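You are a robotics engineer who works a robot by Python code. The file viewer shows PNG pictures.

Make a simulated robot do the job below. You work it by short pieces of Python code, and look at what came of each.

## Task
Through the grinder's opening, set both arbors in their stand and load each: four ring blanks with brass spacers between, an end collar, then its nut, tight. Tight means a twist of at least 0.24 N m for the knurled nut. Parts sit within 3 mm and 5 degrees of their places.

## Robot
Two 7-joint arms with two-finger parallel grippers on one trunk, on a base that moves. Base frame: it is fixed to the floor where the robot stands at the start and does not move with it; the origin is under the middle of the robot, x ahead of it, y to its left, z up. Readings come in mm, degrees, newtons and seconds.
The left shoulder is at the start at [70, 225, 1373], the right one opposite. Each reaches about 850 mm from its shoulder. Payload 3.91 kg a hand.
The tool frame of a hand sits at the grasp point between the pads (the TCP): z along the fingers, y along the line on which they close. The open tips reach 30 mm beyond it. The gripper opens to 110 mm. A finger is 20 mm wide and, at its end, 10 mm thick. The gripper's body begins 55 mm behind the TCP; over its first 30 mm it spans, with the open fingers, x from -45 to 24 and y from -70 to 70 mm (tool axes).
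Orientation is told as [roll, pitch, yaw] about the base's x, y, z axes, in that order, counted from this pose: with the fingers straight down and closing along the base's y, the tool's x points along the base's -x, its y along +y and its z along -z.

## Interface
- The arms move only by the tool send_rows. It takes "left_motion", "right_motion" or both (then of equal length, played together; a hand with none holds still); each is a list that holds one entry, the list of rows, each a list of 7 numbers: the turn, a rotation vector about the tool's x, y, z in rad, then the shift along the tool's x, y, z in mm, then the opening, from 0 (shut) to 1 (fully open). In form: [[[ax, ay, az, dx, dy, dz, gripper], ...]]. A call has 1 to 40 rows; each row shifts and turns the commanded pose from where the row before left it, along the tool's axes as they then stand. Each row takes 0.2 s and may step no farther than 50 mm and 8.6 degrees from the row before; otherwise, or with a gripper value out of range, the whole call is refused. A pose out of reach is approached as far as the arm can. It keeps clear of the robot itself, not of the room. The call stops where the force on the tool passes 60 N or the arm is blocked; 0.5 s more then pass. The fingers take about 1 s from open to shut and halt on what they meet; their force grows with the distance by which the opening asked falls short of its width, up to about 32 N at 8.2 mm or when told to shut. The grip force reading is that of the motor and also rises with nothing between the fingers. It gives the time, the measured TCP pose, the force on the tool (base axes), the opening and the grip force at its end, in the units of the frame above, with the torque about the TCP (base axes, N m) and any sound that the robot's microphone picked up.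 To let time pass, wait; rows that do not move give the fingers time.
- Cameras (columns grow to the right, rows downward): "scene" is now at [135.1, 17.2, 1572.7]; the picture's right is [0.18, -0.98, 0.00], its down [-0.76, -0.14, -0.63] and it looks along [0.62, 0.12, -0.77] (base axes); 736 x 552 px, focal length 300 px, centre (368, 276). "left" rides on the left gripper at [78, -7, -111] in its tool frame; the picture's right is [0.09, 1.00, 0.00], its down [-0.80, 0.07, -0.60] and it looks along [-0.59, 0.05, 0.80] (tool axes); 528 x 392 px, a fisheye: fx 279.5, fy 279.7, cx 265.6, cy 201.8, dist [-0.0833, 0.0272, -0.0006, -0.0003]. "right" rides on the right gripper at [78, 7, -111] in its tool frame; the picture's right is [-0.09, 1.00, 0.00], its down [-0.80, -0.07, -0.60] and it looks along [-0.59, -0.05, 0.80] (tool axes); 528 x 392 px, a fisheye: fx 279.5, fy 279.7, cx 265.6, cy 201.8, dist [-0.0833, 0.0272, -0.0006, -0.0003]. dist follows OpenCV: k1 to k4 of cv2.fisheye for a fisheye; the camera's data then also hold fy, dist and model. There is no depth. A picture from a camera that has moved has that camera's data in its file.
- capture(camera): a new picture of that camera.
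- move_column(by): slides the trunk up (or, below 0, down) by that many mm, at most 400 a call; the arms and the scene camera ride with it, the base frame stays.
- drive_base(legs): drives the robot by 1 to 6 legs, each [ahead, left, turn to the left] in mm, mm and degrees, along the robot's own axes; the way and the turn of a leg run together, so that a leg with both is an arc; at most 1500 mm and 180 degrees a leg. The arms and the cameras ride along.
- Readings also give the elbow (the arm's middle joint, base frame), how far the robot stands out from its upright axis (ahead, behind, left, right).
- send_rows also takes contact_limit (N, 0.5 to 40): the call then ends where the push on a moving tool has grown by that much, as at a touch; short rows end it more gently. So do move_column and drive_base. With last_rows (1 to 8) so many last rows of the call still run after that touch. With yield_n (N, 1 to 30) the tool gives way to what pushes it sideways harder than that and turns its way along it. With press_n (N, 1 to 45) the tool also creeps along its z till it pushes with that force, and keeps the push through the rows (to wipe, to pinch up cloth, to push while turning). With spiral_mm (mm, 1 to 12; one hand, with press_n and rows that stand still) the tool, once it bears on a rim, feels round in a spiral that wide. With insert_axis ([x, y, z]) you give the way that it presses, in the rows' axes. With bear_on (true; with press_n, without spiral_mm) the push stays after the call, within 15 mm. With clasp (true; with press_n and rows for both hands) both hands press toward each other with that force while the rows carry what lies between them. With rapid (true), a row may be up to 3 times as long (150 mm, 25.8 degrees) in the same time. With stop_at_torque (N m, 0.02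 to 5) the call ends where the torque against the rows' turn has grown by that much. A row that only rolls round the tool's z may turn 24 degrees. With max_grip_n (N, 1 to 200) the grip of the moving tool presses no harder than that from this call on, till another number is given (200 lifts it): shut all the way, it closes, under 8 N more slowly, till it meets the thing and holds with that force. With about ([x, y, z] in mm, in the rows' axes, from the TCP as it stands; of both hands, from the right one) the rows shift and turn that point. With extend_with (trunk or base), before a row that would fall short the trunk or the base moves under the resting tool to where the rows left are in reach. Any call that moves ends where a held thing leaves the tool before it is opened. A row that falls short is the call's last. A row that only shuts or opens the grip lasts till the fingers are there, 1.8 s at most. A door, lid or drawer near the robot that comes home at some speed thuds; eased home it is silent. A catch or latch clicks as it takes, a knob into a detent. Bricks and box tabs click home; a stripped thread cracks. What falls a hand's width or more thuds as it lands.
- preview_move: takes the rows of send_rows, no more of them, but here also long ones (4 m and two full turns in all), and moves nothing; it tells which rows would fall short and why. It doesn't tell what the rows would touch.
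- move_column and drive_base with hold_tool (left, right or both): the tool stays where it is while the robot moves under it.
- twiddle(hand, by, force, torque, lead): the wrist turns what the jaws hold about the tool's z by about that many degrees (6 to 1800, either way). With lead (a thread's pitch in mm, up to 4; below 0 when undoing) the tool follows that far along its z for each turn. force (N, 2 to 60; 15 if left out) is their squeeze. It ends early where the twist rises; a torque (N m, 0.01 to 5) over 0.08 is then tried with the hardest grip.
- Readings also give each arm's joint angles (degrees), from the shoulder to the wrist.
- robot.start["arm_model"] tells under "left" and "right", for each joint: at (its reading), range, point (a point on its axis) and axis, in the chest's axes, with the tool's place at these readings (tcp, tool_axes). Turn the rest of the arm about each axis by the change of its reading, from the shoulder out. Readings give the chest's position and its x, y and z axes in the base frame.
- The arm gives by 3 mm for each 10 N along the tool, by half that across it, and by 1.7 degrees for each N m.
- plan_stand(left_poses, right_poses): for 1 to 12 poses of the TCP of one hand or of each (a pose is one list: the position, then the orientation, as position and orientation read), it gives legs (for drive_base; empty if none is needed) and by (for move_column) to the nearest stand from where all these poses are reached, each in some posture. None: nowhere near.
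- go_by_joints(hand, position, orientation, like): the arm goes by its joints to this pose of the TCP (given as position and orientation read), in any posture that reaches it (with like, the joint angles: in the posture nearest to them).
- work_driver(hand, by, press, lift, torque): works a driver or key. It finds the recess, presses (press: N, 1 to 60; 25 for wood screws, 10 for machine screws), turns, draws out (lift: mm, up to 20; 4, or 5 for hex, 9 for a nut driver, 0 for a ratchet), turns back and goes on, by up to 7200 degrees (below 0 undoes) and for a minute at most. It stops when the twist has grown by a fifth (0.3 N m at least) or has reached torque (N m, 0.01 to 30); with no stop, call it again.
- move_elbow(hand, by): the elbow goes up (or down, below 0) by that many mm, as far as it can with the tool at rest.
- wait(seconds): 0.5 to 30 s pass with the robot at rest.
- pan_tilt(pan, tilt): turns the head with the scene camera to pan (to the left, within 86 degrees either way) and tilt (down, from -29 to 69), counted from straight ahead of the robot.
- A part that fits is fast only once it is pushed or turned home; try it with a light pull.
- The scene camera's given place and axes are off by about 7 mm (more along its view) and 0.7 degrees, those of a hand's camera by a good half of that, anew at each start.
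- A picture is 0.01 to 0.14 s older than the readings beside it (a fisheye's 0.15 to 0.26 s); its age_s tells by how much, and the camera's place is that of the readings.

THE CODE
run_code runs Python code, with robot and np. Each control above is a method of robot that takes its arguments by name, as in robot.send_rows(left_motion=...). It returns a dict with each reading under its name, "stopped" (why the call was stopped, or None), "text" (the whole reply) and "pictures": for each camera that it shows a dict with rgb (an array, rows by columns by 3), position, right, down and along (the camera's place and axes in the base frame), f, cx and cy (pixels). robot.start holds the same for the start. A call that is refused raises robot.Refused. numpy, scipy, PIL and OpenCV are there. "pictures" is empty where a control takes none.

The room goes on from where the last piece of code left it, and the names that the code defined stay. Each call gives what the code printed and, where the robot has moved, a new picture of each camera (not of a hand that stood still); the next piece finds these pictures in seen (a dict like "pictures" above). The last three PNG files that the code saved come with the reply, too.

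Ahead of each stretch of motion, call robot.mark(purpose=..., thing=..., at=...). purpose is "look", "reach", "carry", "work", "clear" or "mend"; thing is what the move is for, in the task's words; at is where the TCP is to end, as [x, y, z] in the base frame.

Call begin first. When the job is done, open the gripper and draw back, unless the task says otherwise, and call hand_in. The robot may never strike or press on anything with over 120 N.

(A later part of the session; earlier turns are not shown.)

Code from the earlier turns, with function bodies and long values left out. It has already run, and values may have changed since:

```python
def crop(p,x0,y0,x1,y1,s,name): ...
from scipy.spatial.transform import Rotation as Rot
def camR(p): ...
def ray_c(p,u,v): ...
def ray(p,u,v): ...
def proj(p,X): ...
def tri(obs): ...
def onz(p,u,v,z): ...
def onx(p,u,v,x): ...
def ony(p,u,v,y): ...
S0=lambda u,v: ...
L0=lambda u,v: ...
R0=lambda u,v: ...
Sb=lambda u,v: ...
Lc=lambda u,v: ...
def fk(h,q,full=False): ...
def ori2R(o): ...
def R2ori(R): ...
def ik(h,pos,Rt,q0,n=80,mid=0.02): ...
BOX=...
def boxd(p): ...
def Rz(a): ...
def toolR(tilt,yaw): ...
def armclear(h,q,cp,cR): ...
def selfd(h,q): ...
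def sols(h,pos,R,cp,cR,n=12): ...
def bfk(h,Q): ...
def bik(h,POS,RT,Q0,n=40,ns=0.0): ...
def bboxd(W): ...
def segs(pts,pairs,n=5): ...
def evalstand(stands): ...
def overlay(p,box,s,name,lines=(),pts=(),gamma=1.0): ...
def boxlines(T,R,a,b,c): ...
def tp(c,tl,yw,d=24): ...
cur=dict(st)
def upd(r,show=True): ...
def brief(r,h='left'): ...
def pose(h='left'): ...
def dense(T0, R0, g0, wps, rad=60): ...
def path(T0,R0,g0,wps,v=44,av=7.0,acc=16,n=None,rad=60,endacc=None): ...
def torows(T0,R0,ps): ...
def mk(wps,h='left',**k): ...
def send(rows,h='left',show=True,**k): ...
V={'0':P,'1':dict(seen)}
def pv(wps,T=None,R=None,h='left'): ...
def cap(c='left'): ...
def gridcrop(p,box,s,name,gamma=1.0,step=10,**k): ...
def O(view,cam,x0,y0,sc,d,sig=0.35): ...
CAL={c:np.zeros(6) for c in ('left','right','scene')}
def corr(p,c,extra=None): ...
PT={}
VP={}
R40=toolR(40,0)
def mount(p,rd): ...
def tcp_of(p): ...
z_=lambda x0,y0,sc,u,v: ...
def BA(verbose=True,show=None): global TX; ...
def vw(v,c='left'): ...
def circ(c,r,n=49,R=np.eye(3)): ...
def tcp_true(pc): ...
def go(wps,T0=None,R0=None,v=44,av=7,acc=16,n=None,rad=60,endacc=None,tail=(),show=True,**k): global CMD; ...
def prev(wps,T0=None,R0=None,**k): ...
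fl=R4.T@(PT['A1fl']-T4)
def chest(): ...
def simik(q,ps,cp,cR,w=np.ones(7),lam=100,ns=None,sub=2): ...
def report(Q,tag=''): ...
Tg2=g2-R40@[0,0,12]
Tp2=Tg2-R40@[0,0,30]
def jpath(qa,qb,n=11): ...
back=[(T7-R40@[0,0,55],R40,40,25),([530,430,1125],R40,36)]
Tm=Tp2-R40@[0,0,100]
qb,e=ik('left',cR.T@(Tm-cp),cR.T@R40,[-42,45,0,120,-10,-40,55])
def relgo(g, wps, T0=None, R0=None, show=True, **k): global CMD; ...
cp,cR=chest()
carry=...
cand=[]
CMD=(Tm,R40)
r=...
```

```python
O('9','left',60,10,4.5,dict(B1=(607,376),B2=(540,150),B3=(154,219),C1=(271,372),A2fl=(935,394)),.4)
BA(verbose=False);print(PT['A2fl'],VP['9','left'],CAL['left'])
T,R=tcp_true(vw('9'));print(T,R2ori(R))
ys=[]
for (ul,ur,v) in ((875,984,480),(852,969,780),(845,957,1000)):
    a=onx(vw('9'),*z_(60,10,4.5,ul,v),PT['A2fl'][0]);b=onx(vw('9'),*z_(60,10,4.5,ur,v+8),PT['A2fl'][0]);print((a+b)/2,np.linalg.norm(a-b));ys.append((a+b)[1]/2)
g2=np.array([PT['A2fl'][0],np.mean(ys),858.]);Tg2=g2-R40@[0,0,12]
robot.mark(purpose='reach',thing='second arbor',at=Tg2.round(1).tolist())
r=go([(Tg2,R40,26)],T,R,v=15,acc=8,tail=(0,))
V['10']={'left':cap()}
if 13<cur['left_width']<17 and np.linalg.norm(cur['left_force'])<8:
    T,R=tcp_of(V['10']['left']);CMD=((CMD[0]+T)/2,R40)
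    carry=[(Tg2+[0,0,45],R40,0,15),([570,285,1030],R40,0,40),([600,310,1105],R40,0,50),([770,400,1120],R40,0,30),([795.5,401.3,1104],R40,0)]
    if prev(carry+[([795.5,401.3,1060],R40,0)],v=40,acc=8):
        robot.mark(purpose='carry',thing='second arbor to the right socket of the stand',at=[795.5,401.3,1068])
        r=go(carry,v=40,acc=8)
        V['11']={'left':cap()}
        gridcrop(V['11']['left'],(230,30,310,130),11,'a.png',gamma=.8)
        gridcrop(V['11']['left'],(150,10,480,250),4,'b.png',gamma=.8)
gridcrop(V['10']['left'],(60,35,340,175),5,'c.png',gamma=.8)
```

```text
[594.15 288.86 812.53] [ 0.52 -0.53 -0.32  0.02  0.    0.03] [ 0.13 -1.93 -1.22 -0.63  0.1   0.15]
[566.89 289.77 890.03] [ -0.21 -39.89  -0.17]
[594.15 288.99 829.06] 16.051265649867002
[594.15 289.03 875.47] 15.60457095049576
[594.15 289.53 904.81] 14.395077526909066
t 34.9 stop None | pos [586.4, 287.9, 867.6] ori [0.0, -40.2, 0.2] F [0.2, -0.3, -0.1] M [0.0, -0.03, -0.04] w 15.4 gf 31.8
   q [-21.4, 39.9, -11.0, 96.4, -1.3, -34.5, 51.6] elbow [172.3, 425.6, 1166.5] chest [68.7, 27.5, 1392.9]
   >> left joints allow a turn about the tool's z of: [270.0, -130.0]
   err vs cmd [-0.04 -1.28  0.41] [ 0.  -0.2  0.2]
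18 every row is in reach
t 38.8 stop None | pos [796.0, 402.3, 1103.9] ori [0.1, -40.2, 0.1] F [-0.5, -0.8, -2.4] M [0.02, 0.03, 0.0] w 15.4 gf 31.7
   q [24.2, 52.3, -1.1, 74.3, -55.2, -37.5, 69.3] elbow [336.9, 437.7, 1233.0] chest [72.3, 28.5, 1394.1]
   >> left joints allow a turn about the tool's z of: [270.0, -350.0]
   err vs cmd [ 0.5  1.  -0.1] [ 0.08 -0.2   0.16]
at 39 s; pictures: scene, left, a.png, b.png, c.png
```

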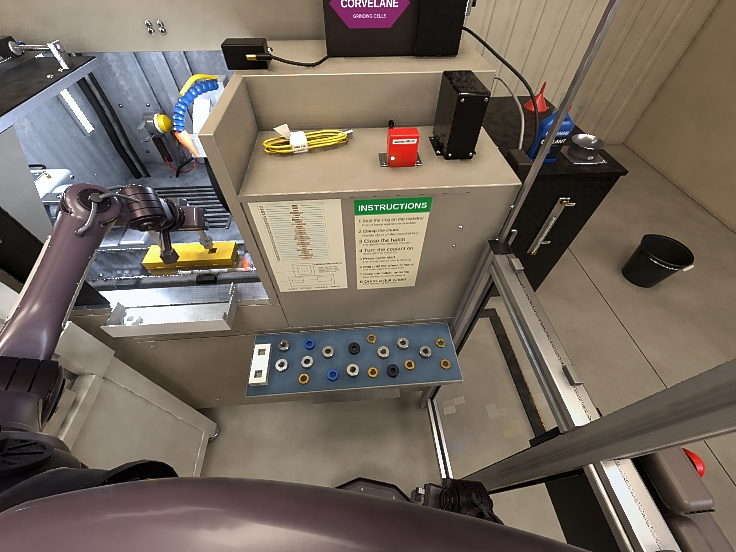

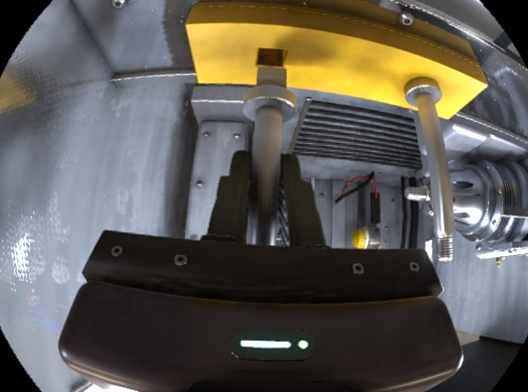

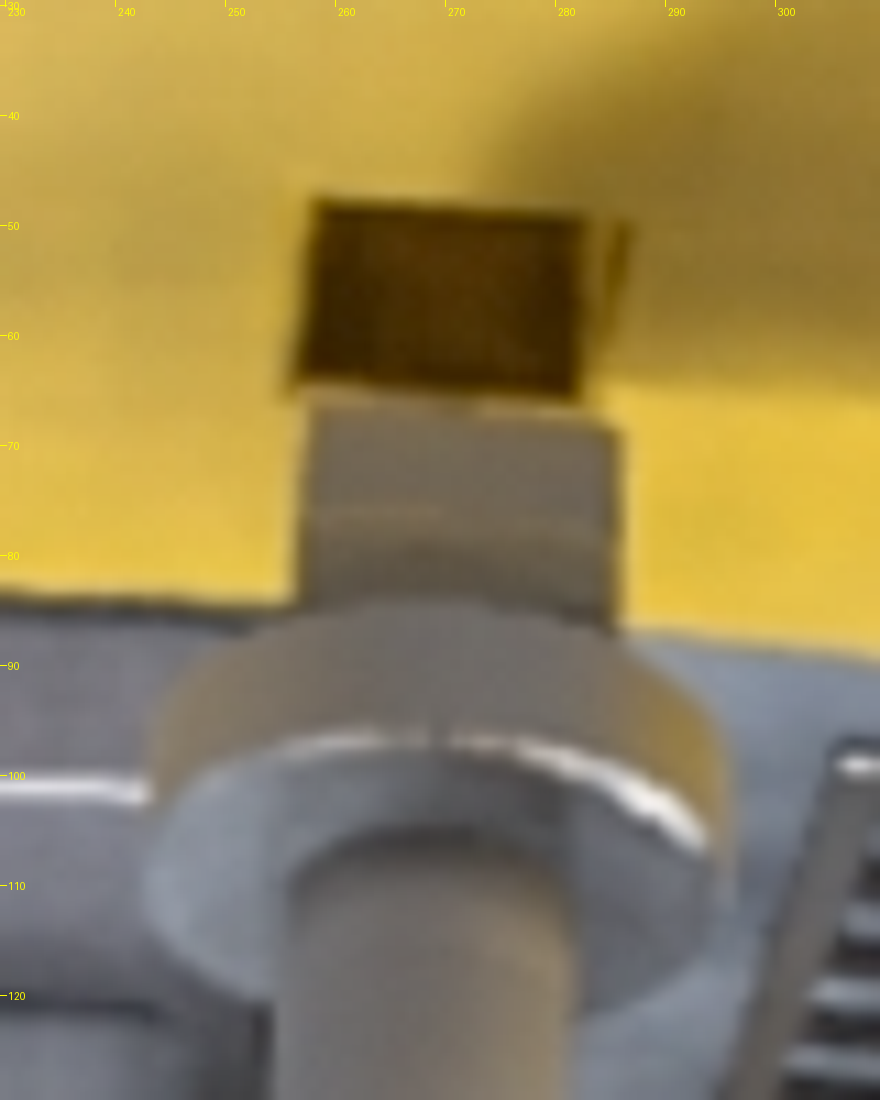

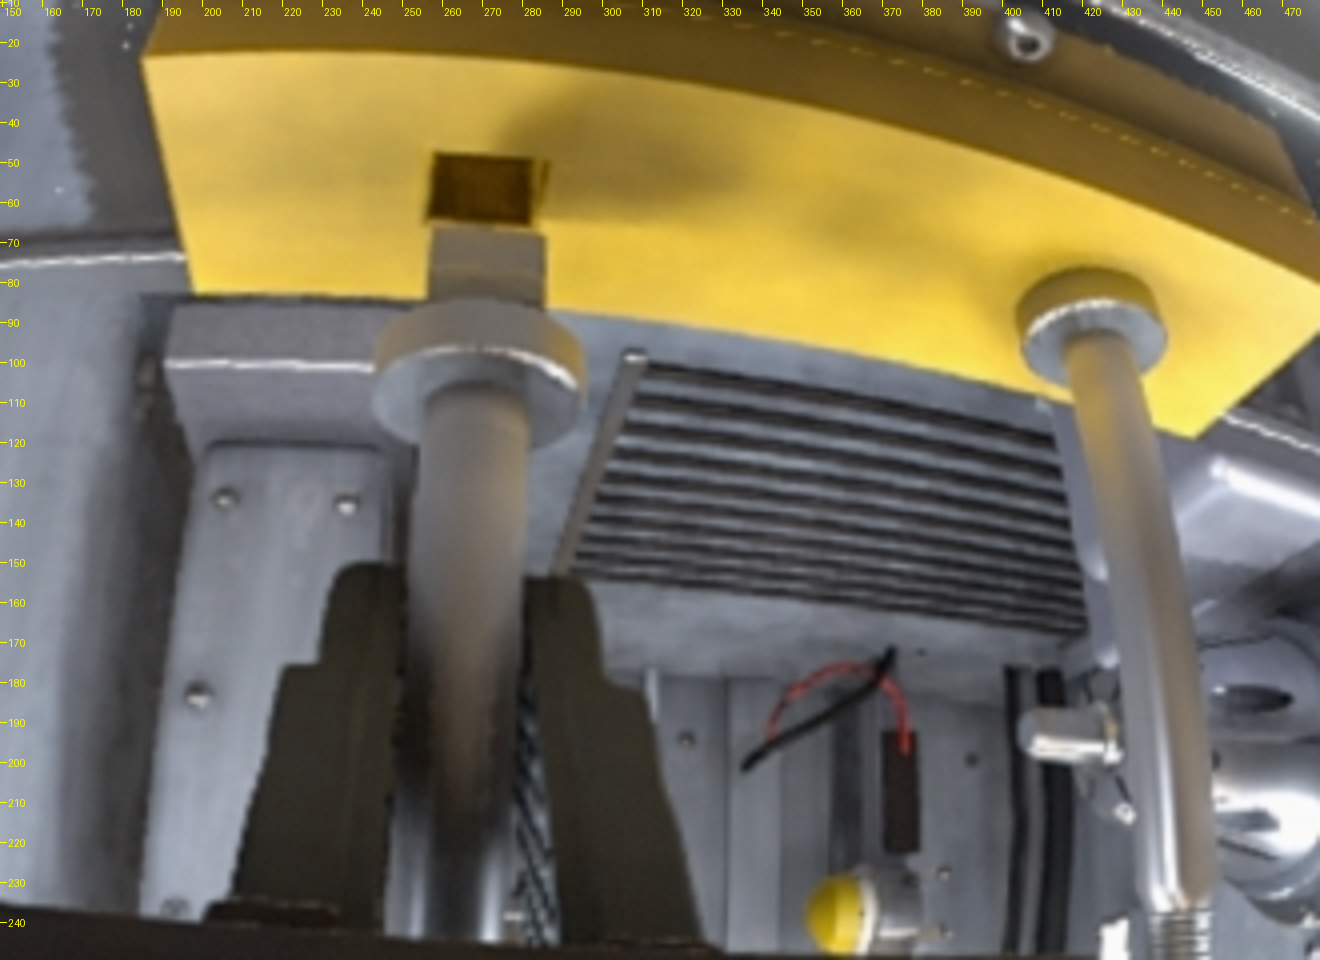

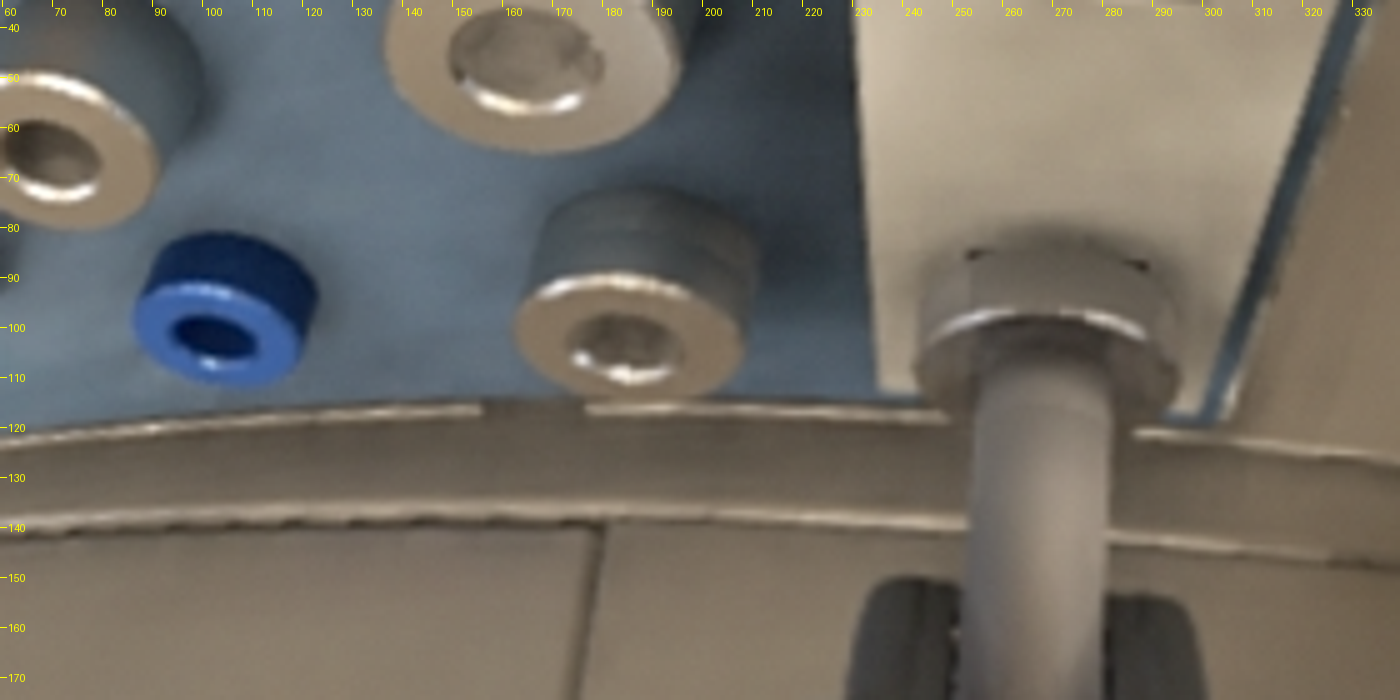

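```python
O('10','left',60,35,5,dict(B1=(628,343),B2=(529,60),B3=(54,157),C1=(217,337),A2fl=(1048,377)),.4)
O('11','left',230,30,11,dict(H2=(450,313)),.35)
O('11','left',150,10,4,dict(sFR=(142,60),sBR=(195,293),sBL=(1195,438)),.35)
BA(show=['A2fl','B1','B2','H1','H2','sFL','sFR','sBL','sBR'])
Ta,Ra=tcp_true(vw('10'));Tb,Rb=tcp_true(vw('11'));print(Ta,R2ori(Ra),Tb,R2ori(Rb))
fl2=Ra.T@(PT['A2fl']-Ta);print('flange in tool',fl2,fl)
print([onx(vw('11'),*z_(230,30,11,*uv),(Tb+Rb@fl2)[0]-8.9) for uv in ((306,403),(625,426))],Tb+Rb@fl2)
o=R2ori(Ra);Rp=ori2R([o[0],o[1],0.0])
Tt=PT['H2']+[0,0,10]-Rp@fl2;print(Tt)
robot.mark(purpose='carry',thing='second arbor into the right socket',at=Tt.round(1).tolist())
r=go([(Tt+[0,0,25],Rp,0,4),(Tt+[0,0,-2.5],Rp,0)],Tb,Rb,v=4,acc=4,contact_limit=6)
V['12']={'left':cap()};print(tcp_of(V['12']['left'])[0])
gridcrop(V['12']['left'],(170,40,500,300),4,'a.png',gamma=.8)
```

```text
left [ 0.18 -2.08 -1.3  -0.69  0.08  0.16] +- [0.29 0.52 0.63 0.12 0.09 0.05]
right [ 1.92 -0.09  4.57 -0.02  0.55  0.41] +- [1.7  1.57 1.49 0.21 0.22 0.13]
scene [-2.13 -4.29 -2.58  0.    0.41  0.23] +- [2.25 2.6  1.6  0.17 0.15 0.1 ]
tool [  9.57  29.53  -9.54  29.51  22.66 -62.84  45.58  25.01] [[-0.1, 0.2], [-0.0, 0.2], [0.3, -0.5], [-0.3, 0.6], [1.1, 0.3], [-0.1, -0.7], [-0.5, -0.1], [-0.0, 0.1], [-0.0, -0.1], [-0.0, 0.1], [0.0, -0.0]]
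('0', 'left') rms 0.20 [ 0.39  0.46 -0.42 -0.05 -0.02 -0.07] []
('0', 'right') rms 0.50 [ 0.1  -0.01  0.09 -0.    0.03  0.02] [('hFR', [2.1, 0.4])]
('1', 'left') rms 0.21 [ 0.1  -0.34  0.35  0.02  0.01  0.01] []
('1', 'scene') rms 0.21 [-0.05 -0.29 -0.07  0.03  0.03 -0.  ] []
('10', 'left') rms 0.12 [ 0.62 -0.17 -0.07 -0.    0.03  0.01] []
('11', 'left') rms 0.22 [ 0.15 -0.3  -0.72  0.02 -0.01  0.04] []
('2', 'scene') rms 0.19 [-0.01  0.18  0.07 -0.01 -0.01  0.02] [('tFR', [1.0, 0.2])]
('3', 'left') rms 0.20 [-1.14  1.88 -0.24 -0.02 -0.04 -0.03] []
('4', 'left') rms 0.25 [-0.47 -0.41  0.29 -0.01  0.01  0.01] []
('5', 'left') rms 0.20 [-0.38 -0.06  0.53  0.01  0.01 -0.01] []
('5', 'scene') rms 0.24 [ 0.03  0.05 -0.02 -0.01 -0.   -0.01] []
('9', 'left') rms 0.13 [ 0.33 -0.41 -0.23  0.01 -0.    0.03] []
A2fl [594.6, 288.7, 812.4]; B1 [616.2, 230.8, 796.4]; B2 [555.9, 229.8, 796.4]; H1 [804.3, 520.9, 1002.7]; H2 [805.6, 400.9, 1002.7]; sFL [770.0, 575.7, 1002.7]; sFR [773.8, 345.3, 1002.7]; sBL [836.6, 576.8, 1002.7]; sBR [840.0, 346.2, 1002.8]
{'A1': [0.8, 0.4, 0.7], 'B2': [0.8, 0.4, 0.7], 'H1': [1.1, 0.6, 0.8], 'H2': [1.0, 0.5, 0.8]}
[586.22 288.23 867.22] [  0.13 -40.19   0.17] [ 794.95  401.67 1103.53] [ -0.09 -40.09   0.2 ]
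flange in tool [28.94  0.3  47.25] [29.33  0.02 48.05]
[array([ 794.34,  392.67, 1021.63]), array([ 794.34,  410.58, 1021.19])] [ 803.24  401.93 1048.74]
[ 797.18  400.54 1067.45]
t 41.2 stop None | pos [796.9, 400.7, 1067.2] ori [-0.1, -40.2, 0.2] F [1.1, 0.5, -0.5] M [-0.01, -0.05, 0.04] w 15.4 gf 32.3
   q [22.3, 50.8, -3.4, 71.5, -48.6, -35.3, 65.1] elbow [333.4, 431.8, 1221.6] chest [72.0, 28.3, 1394.1]
   >> left joints allow a turn about the tool's z of: [270.0, -350.0]
   err vs cmd [-0.28  0.16  2.25] [-0.17 -0.01  0.05]
[ 797.4   402.09 1066.49]
at 41 s; pictures: scene, left, a.png
```

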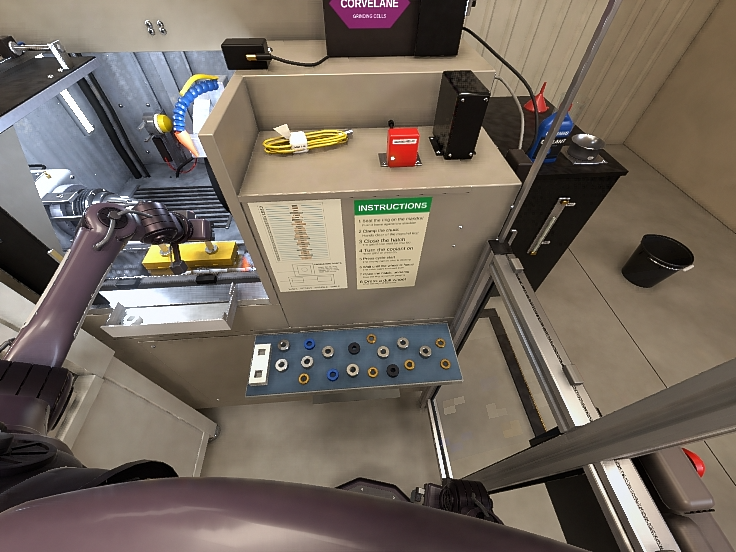

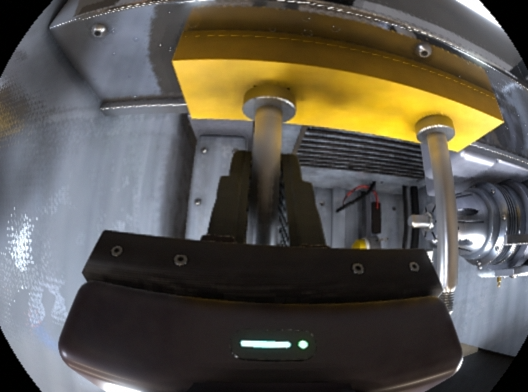

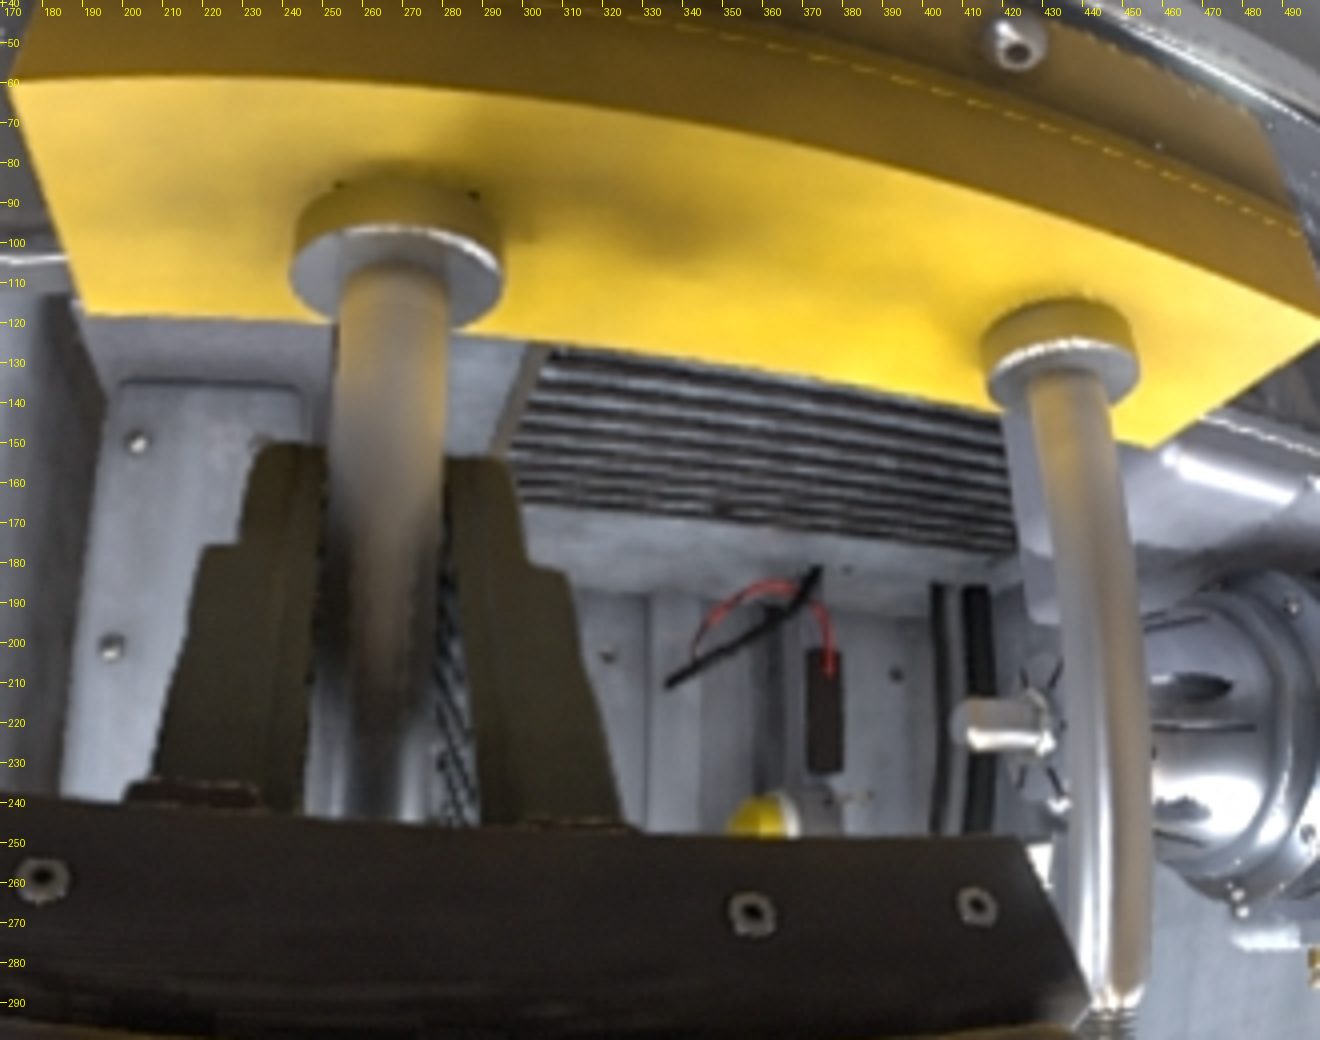

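```python
def cyl(c,r,z0,z1,p,col):
    c=np.array(c,float);d=c[:2]-p['position'][:2];d/=np.linalg.norm(d);n=np.array([-d[1],d[0],0]);b=np.array([c[0],c[1],0])
    return [(np.linspace(b+sg*r*n+[0,0,z0],b+sg*r*n+[0,0,z1],12),col) for sg in(-1,1)]
p=vw('11');H=PT['H1']
L=cyl(H,7.75,H[2]+10,H[2]+112,p,'red')+cyl(H,6,H[2]+116,H[2]+132,p,'red')+[(circ(H+[0,0,10],15.3),'red'),(circ(H+[0,0,132],6),'lime'),(circ(H+[0,0,112],7.75),'lime')]
overlay(p,(400,200,480,280),12,'a.png',L)
overlay(p,(400,200,480,280),12,'b.png')
p=vw('9');L=[]
for k,ro,ri,h in (('B2',17,8.2,16),('B3',17,8.2,16),('B1',17,8.2,16),('S1',14.5,8.2,5),('C1',15.5,8.2,10),('N1',16,5.5,16)):
    L+=[(circ(PT[k],ro),'red'),(circ(PT[k],ri),'red'),(circ(PT[k]-[0,0,h],ro),'lime')]
overlay(p,(0,0,230,120),6,'c.png',L,gamma=.8)
```

```text
at 41 s; pictures: a.png, b.png, c.png
```

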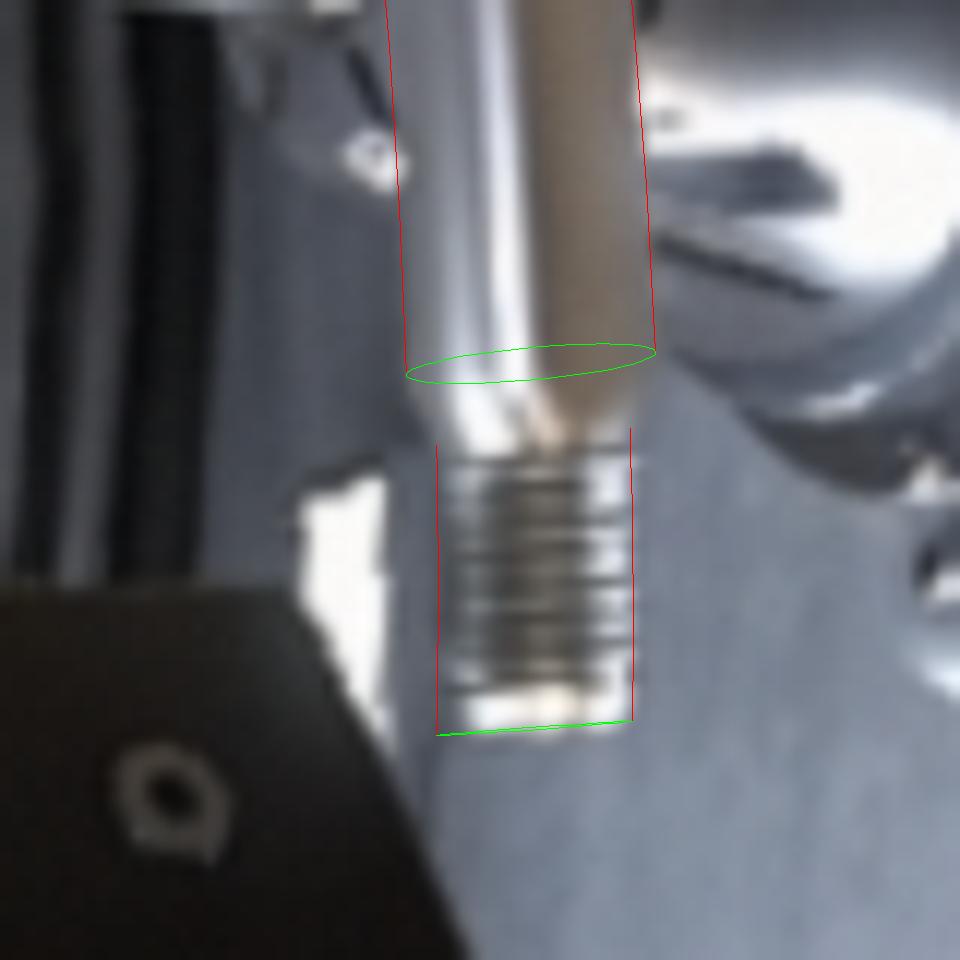

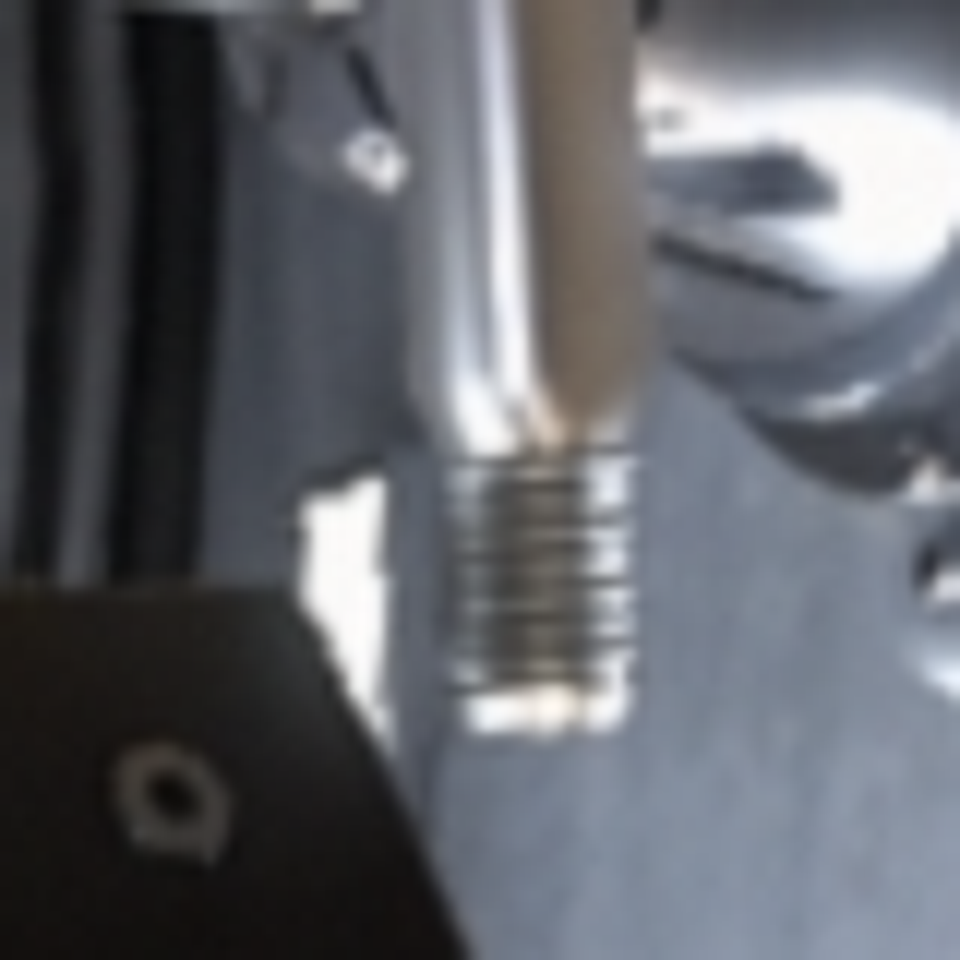

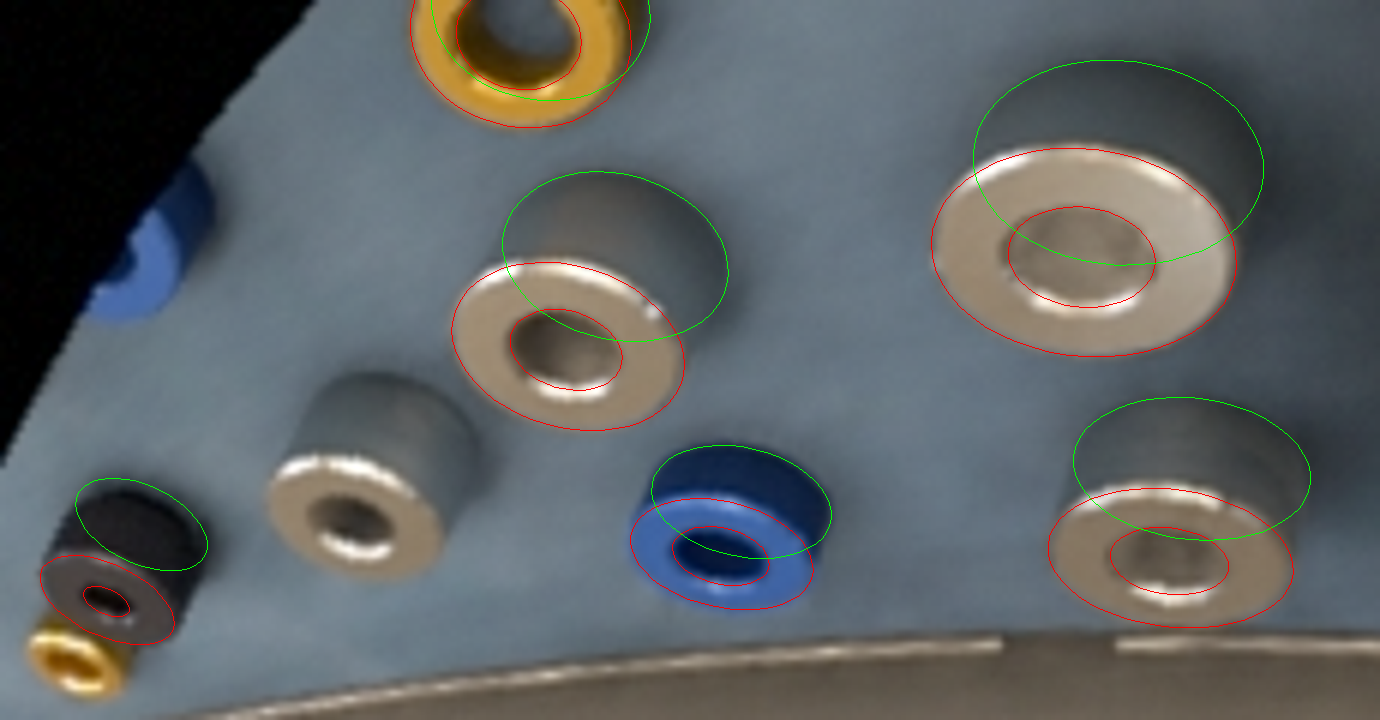

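```python
print(PT['hFR'],PT['hFL'])
for v,o,pts in (('3',(180,20,5),((326,119),(637,139))),('4',(60,35,5),((885,45),(1255,70)))):
    print([onx(vw(v),*z_(*o,*uv),x) for uv,x in zip(pts,(PT['hFR'][0],PT['hFL'][0]))])
print({k:PT[k].round(1).tolist() for k in PT if k[0] in 'BSCN'})
p=vw('4');L=[]
zs=778.5
for k,ro,ri in (('B2',17,8.2),('B3',17,8.2),('S1',14.5,8.2),('C1',15.5,8.2),('C2',15.5,8.2),('N1',16,5.5)):
    b=PT[k].copy();b[2]=zs
    L+=[(circ(PT[k],ro),'red'),(circ(PT[k],ri),'red'),(circ(b,ro),'lime')]
overlay(p,(10,40,220,145),7,'a.png',L,gamma=.6)
overlay(p,(10,40,220,145),7,'b.png',gamma=.6)
```

```text
[508.01 265.13 800.81] [507.37 309.77 800.87]
[array([508.01, 265.81, 780.72]), array([507.37, 309.61, 779.34])]
[array([508.01, 265.41, 779.88]), array([507.37, 309.5 , 778.76])]
{'B1': [616.2, 230.8, 796.4], 'B2': [555.9, 229.8, 796.4], 'B3': [560.5, 159.5, 796.4], 'B4': [587.7, 101.8, 796.4], 'B5': [529.2, 33.1, 796.4], 'B6': [577.0, -56.2, 796.4], 'B7': [601.1, -116.4, 796.4], 'B8': [570.2, -177.3, 796.4], 'C1': [618.4, 157.2, 790.1], 'C2': [521.9, 88.3, 790.2], 'N1': [594.1, 26.6, 795.8], 'N2': [520.8, -77.6, 795.9], 'S1': [516.5, 167.3, 785.9], 'S2': [625.8, -25.9, 785.9], 'S3': [522.7, -22.7, 785.9], 'S4': [538.0, -127.4, 785.9], 'S5': [598.7, -229.0, 785.9], 'S6': [533.5, -228.9, 785.9]}
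at 41 s; pictures: a.png, b.png
```

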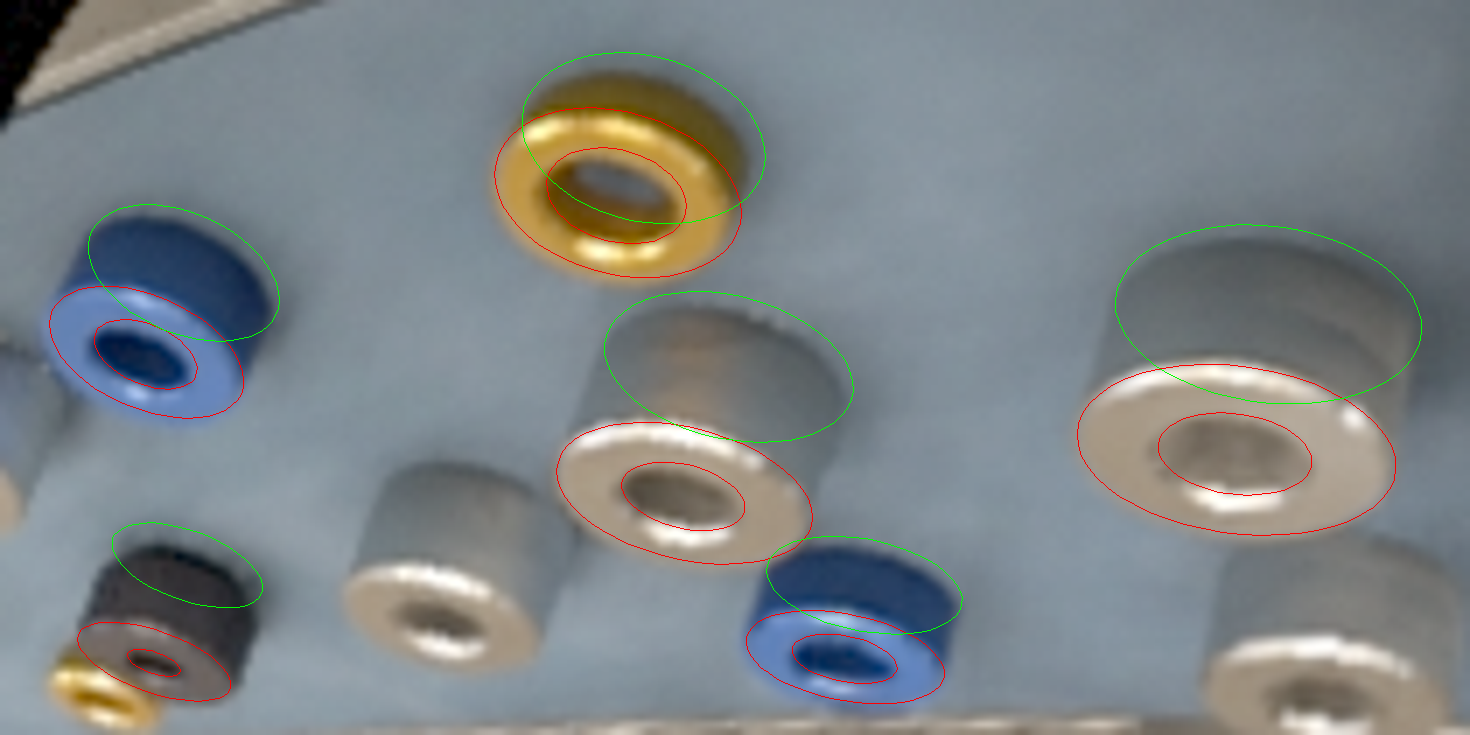

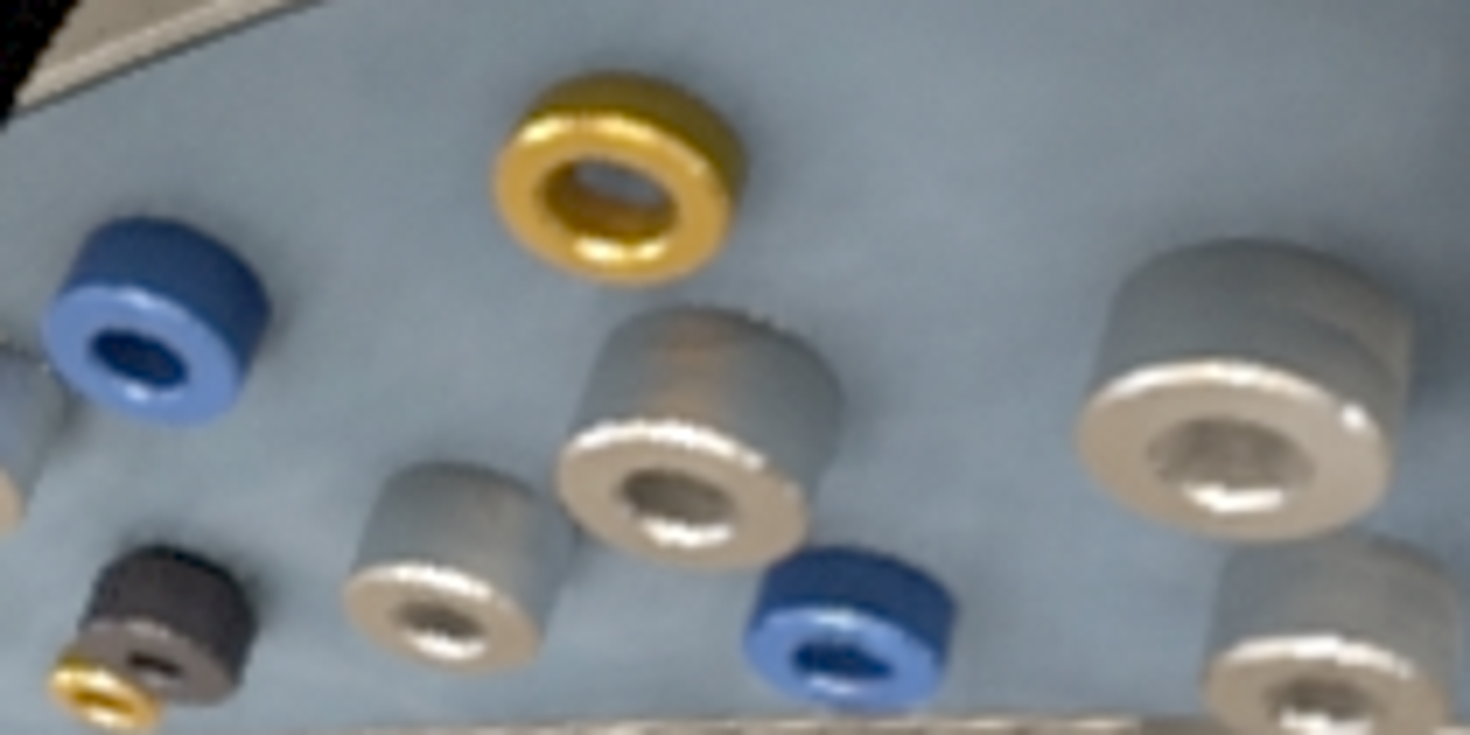

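```python
for v,o,a,b in (('9',(60,10,4.5),(640,436),(640,522)),('3',(180,20,5),(260,578),(260,660)),('10',(60,35,5),(640,407),(640,515))):
    p=vw(v);print(onz(p,*z_(*o,*a),780),onx(p,*z_(*o,*b),660),onx(p,*z_(*o,*b),650),onz(p,*z_(*o,*b),780))
print(tri([(vw('9'),*z_(60,10,4.5,582,528)),(vw('3'),*z_(180,20,5,110,662)),(vw('10'),*z_(60,35,5,600,520)),(vw('1','scene'),*z_(280,275,6,334,118)),(vw('2','scene'),*z_(235,320,6,334,62))]))
print(tri([(vw('1','scene'),*z_(280,275,6,1258,283)),(vw('2','scene'),*z_(235,320,6,1268,36)),(vw('0'),*z_(30,45,6,122,568))]),tri([(vw('1','scene'),*z_(280,275,6,1293,622)),(vw('2','scene'),*z_(235,320,6,1358,367)),(vw('0'),*z_(30,45,6,58,228))]))
overlay(vw('9'),(160,80,360,160),7,'a.png',gamma=.8)
```

```text
[662.9  227.71 780.  ] [660.   231.91 803.23] [650.   234.21 808.57] [703.54 221.91 780.  ]
[662.46 250.08 780.  ] [660.   252.55 802.14] [650.   253.49 806.37] [712.38 247.61 780.  ]
[663.26 221.05 780.  ] [660.   225.66 802.94] [650.   228.34 807.64] [708.82 212.6  780.  ]
(array([667.05, 217.16, 801.45]), [0.6, 0.8, 0.7, 1.2, 0.5])
(array([ 672.84, -270.43,  770.81]), [0.5, 3.7, 3.8]) (array([ 490.51, -270.38,  774.53]), [0.9, 0.9, 0.1])
at 41 s; pictures: a.png
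```

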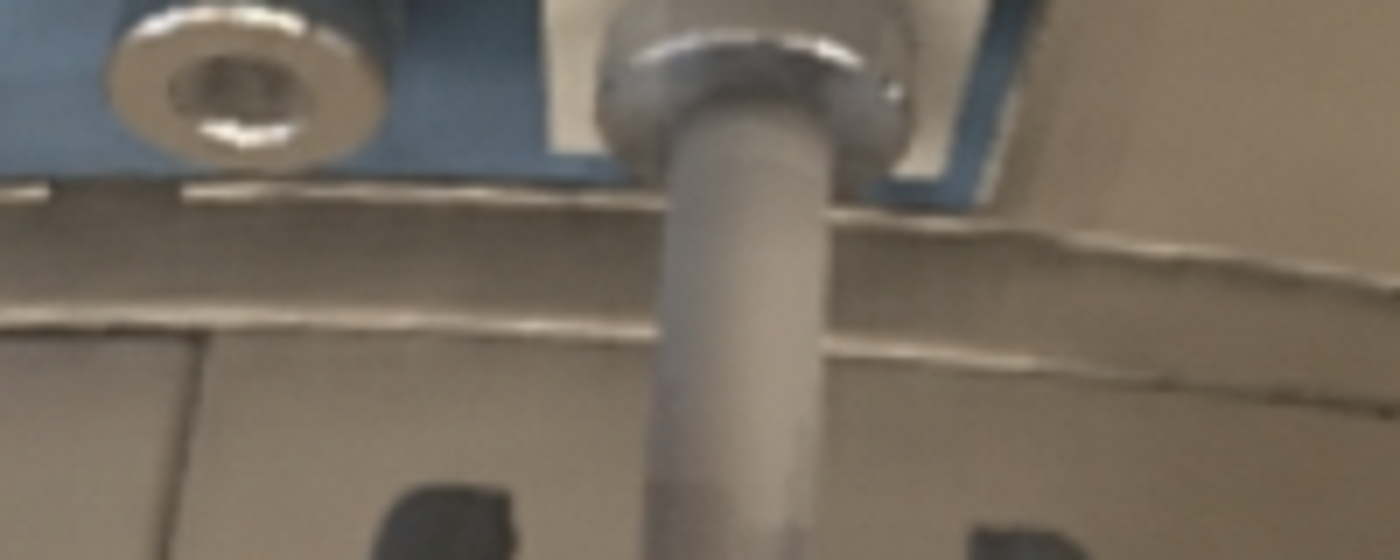

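```python
ZS=779.8
DIM={'B':(17,17.),'S':(14.5,6.3),'C':(15.5,10.8),'N':(16,16.)}
TILT=38
def grasp_pose(k,yaw,tilt=None,lift=None,c=None):
    tilt=TILT if tilt is None else tilt
    R=toolR(tilt,yaw);c=PT[k] if c is None else c
    lift={'B':2.5,'S':0.8,'C':1.8,'N':2}[k[0]] if lift is None else lift
    f=Rz(yaw)@[1,0,0]
    corner=np.array([c[0],c[1],c[2]-DIM[k[0]][1]+lift])-0.7*f
    return corner-R@[10,0,30],R
def fingerpts(w):
    o=[]
    for sg in (-1,1):
        for z in np.linspace(-55,30,35):
            th=10 if z>5 else 15
            for x in (-10,-5,0,5,10):
                for y in (0,th/2,th): o.append([x,sg*(w/2+y),z])
    o+=[[x,y,z] for x in (-24,24) for y in (-58,0,58) for z in (-55,-135)]+[[-45,y,-58] for y in (-25,25)]+[[78+a,-7+b,-111+c] for a in(-22,22) for b in (-22,22) for c in (-22,22)]
    return np.array(o)
def pickclear(k,yaw,w,present,tilt=None):
    T,R=grasp_pose(k,yaw,tilt);W=T+fingerpts(w)@R.T;best=[(660-W[:,0].max(),'wall'),(W[:,1].min()+295,'fence')]
    a=np.array([507,265,770]);b=np.array([618,311,802.5]);best.append((np.linalg.norm(np.maximum(np.maximum(a-W,W-b),0),axis=1).min(),'holder'))
    for o in present:
        if o==k: continue
        dr=np.maximum(np.linalg.norm(W[:,:2]-PT[o][:2],axis=1)-DIM[o[0]][0],0);dz=np.maximum(W[:,2]-PT[o][2],0);best.append((np.hypot(dr,dz).min(),o))
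    return min(best)
ORDER=['B2','S1','B3','S3','B1','S2','B4','C1','N1','B5','S4','B6','S6','B7','S5','B8','C2','N2']
for i,k in enumerate(ORDER):
    w=2*DIM[k[0]][0]+10
    print(k,' '.join('%d:%.0f%s'%(y,*pickclear(k,y,w,ORDER[i:])) for y in (20,10,0,-10,-20,-30,-40,-50,-60)))
```

```text
B2 20:0holder 10:1holder 0:0holder -10:0holder -20:0holder -30:0holder -40:0holder -50:0holder -60:2holder
S1 20:7B3 10:10B3 0:14B3 -10:18B3 -20:14B3 -30:10B3 -40:7B3 -50:2B3 -60:0B3
B3 20:15B4 10:13B4 0:11B4 -10:13B4 -20:16B4 -30:21B4 -40:16C1 -50:11C1 -60:9C1
S3 20:4N2 10:6N2 0:9B5 -10:9B5 -20:5B5 -30:4B5 -40:4B5 -50:7B5 -60:12B5
B1 20:0holder 10:1holder 0:0holder -10:0holder -20:0holder -30:1holder -40:4holder -50:7holder -60:7wall
S2 20:10wall 10:9N1 0:9N1 -10:10B6 -20:6B6 -30:4B6 -40:4wall -50:2wall -60:-3wall
B4 20:19C1 10:15C1 0:13C1 -10:14C1 -20:15C1 -30:16C1 -40:15C1 -50:14C1 -60:14C1
C1 20:17wall 10:21wall 0:27wall -10:21wall -20:17wall -30:13wall -40:10wall -50:9wall -60:4wall
N1 20:23B5 10:27B5 0:30B6 -10:31B5 -20:27B5 -30:24B5 -40:20B5 -50:15B5 -60:12B5
B5 20:7C2 10:8C2 0:8C2 -10:7C2 -20:9C2 -30:11C2 -40:15C2 -50:19C2 -60:23C2
S4 20:7N2 10:5N2 0:4N2 -10:4N2 -20:5N2 -30:9N2 -40:13N2 -50:14B7 -60:14B7
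B6 20:16B7 10:15B7 0:13B7 -10:13B7 -20:14N2 -30:10N2 -40:7N2 -50:7N2 -60:9N2
S6 20:-27fence 10:-11fence 0:8fence -10:13B8 -20:15B8 -30:17B8 -40:14B8 -50:10B8 -60:9B8
B7 20:18B8 10:14B8 0:12B8 -10:13B8 -20:16B8 -30:19B8 -40:17B8 -50:16B8 -60:17B8
S5 20:-27fence 10:-11fence 0:6B8 -10:8B8 -20:12B8 -30:16B8 -40:20B8 -50:23B8 -60:24wall
B8 20:24fence 10:41fence 0:53N2 -10:47N2 -20:45N2 -30:46N2 -40:44N2 -50:33N2 -60:31N2
C2 20:93N2 10:104N2 0:115N2 -10:116N2 -20:110holder -30:102holder -40:98holder -50:89holder -60:65holder
N2 20:114wall 10:119wall 0:124wall -10:119wall -20:114wall -30:111wall -40:108wall -50:106wall -60:102wall
at 41 s; pictures: none, as the robot has not moved
```

```python
BOX.update({'wallR':([660,-400,0],[1500,244,1275]),'side':([660,212,0],[900,244,1388]),'low':([660,-400,0],[1500,1200,945]),'tray':([587,324,925],[705,610,992]),'stand':([768,343,960],[842,578,1003]),'shelf':([485,-272,750],[660,325,779])})
RI=toolR(TILT,0)
ZT=1002.7+132.5
def ring_pose(H,zb,lift,R=None,dx=0.7):
    # TCP that puts a ring's underside at zb on the axis H
    R=RI if R is None else R;f=-R[:,0].copy();f[2]=0;f/=np.linalg.norm(f)
    return np.array([H[0],H[1],zb+lift])-dx*f-R@[10,0,30]
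def vias(Tg,Rg,yaw,H):
    a=np.array([min(Tg[0],585)+5,Tg[1]+0.35*(300-Tg[1]),900]);b=np.array([585,305,1060]);c=np.array([690,385+0.55*(H[1]-401),1175])
    return [(a,toolR(TILT,yaw*0.85)),(b,toolR(TILT-4,yaw*0.3-4)),(c,toolR(TILT-2,0))]
def carry_wps(Tg,Rg,yaw,H,Tab,g=0):
    vs=vias(Tg,Rg,yaw,H)
    return [(Tg+[0,0,40],Rg,g,25)]+[(p,R,g,90) for p,R in vs]+[(Tab+[-12,0,16],RI,g,25),(Tab,RI,g)]
def back_wps(Trel,H,Tp,Rg,yaw,w,w0,R0=None):
    R0=RI if R0 is None else R0
    vs=vias(Tp,Rg,yaw,H);out=Trel-R0@[0,0,42]+[-12,0,0]
    return [(out,R0,w0,25),(np.array([600,320+0.15*(H[1]-401),1075+0.3*(out[2]-1075)]),vs[1][1],w,90),(vs[0][0]+[-25,0,15],vs[0][1],w,70),(Tp,Rg,w)]
def handclear(ps,w=44,skip=('shelf',)):
    F=fingerpts(w);best=(1e9,)
    for p,R,g in ps:
        W=p+F@R.T
        for k,(a,b) in BOX.items():
            if k in skip: continue
            d=np.linalg.norm(np.maximum(np.maximum(np.array(a)-W,W-np.array(b)),0),axis=1).min()
            if d<best[0]: best=(round(float(d)),k,p.round().tolist())
    return best
YAW=dict(B2=0,S1=-10,B3=-20,S3=-10,B1=0,S2=-8,B4=-20,C1=-5,B5=-40,S4=-45,B6=-25,S6=-35,B7=-35,S5=-45,B8=-45,C2=-20)
LIFT=dict(B=5.5,S=0.8,C=2.5)
cp,cR=chest();q=np.array(cur['left_joint angles']);Trel=pose()[0];H=PT['H2'];zb=1012.7
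for k in ORDER[:8]:
    Tg,Rg=grasp_pose(k,YAW[k],lift=LIFT[k[0]]);Tp=Tg+[0,0,30]-Rg@[0,0,8]
    ps=path(Trel,RI,40,back_wps(Trel,H,Tp,Rg,YAW[k],44,44)+[(Tg,Rg,44)],v=14);Q=simik(q,ps,cp,cR);report(Q,k+' pick');print('     hand',handclear(ps[6:]))
    Tab=ring_pose(H,ZT+12,LIFT[k[0]]);Trel=ring_pose(H,zb,LIFT[k[0]]);zb+=DIM[k[0]][1]
    ps=path(Tg,Rg,0,carry_wps(Tg,Rg,YAW[k],H,Tab)+[(Trel,RI,0)],v=14);Q=simik(Q[-1],ps,cp,cR);report(Q,k+' place');print('     hand',handclear(ps[:-8]));q=Q[-1]
```

```text
B2 pick end [-19.  33. -22.  91.  10. -34.  45.] min margin 18 j5 max j2 55 clear 148 elbow [ 165.  396. 1145.]
     hand (1, 'tray', [565.0, 292.0, 1010.0])
B2 place end [ 25.  52. -10.  68. -48. -33.  66.] min margin 4 j5 max j2 60 clear 153 elbow [ 340.  432. 1232.]
     hand (1, 'tray', [577.0, 292.0, 1015.0])
S1 pick end [-20.  31. -29.  94.  13. -32.  36.] min margin 20 j4 max j2 61 clear 151 elbow [ 153.  388. 1142.]
     hand (11, 'tray', [563.0, 288.0, 1026.0])
S1 place end [ 27.  55. -15.  69. -49. -30.  72.] min margin 10 j5 max j2 67 clear 153 elbow [ 342.  443. 1248.]
     hand (9, 'tray', [570.0, 286.0, 1025.0])
B3 pick end [-12.  36. -30.  90.  -0. -29.  40.] min margin 24 j4 max j2 71 clear 153 elbow [ 197.  399. 1146.]
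     hand (11, 'tray', [576.0, 284.0, 1025.0])
B3 place end [ 31.  59. -22.  70. -49. -27.  77.] min margin 13 j5 max j2 82 clear 153 elbow [ 345.  453. 1267.]
     hand (10, 'tray', [584.0, 288.0, 1031.0])
S3 pick end [ 13.  20. -71.  78.  29. -50.  52.] min margin 19 j4 max j2 100 clear 151 elbow [ 278.  294. 1115.]
     hand (33, 'tray', [581.0, 278.0, 1052.0])
S3 place end [-60. 125.  16.  77. -14.   2. 133.] min margin 6 j1 max j2 125 clear 153 elbow [ 404.  427. 1464.]
     hand (26, 'tray', [579.0, 274.0, 1040.0])
B1 pick end [-66. 147.   5. 102.   9. -48. 159.] min margin 0 j1 max j2 147 clear 94 elbow [ 460.  329. 1479.]
     hand (0, 'tray', [586.0, 293.0, 1015.0])
B1 place end [-57. 143. -10.  78.   5.   4. 155.] min margin 0 j1 max j2 147 clear 88 elbow [ 435.  359. 1508.]
     hand (0, 'tray', [589.0, 293.0, 1017.0])
S2 pick end [-66. 142.  31. 140. -28. -67. 170.] min margin 0 j2 max j2 147 clear 100 elbow [ 453.  346. 1477.]
     hand (15, 'low', [615.0, -24.0, 810.0])
S2 place end [-56. 122.  18.  78. -19.   2. 130.] min margin 0 j1 max j2 122 clear 153 elbow [ 393.  437. 1469.]
     hand (15, 'low', [615.0, -24.0, 833.0])
B4 pick end [  4.  35. -46.  84.   3. -34.  49.] min margin 12 j1 max j2 121 clear 153 elbow [ 257.  378. 1142.]
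     hand (26, 'tray', [588.0, 279.0, 1043.0])
B4 place end [-53. 124.  14.  79. -18.   3. 132.] min margin 13 j1 max j2 124 clear 153 elbow [ 393.  432. 1482.]
     hand (17, 'tray', [589.0, 279.0, 1029.0])
C1 pick end [-66. 147.  10. 107.   4. -51. 158.] min margin 0 j1 max j2 147 clear 96 elbow [ 460.  327. 1480.]
     hand (17, 'tray', [587.0, 278.0, 1029.0])
C1 place end [-50. 144. -12.  81.   4.   6. 155.] min margin 0 j1 max j2 147 clear 94 elbow [ 422.  359. 1533.]
     hand (9, 'tray', [591.0, 287.0, 1030.0])
at 41 s; pictures: none, as the robot has not moved
```

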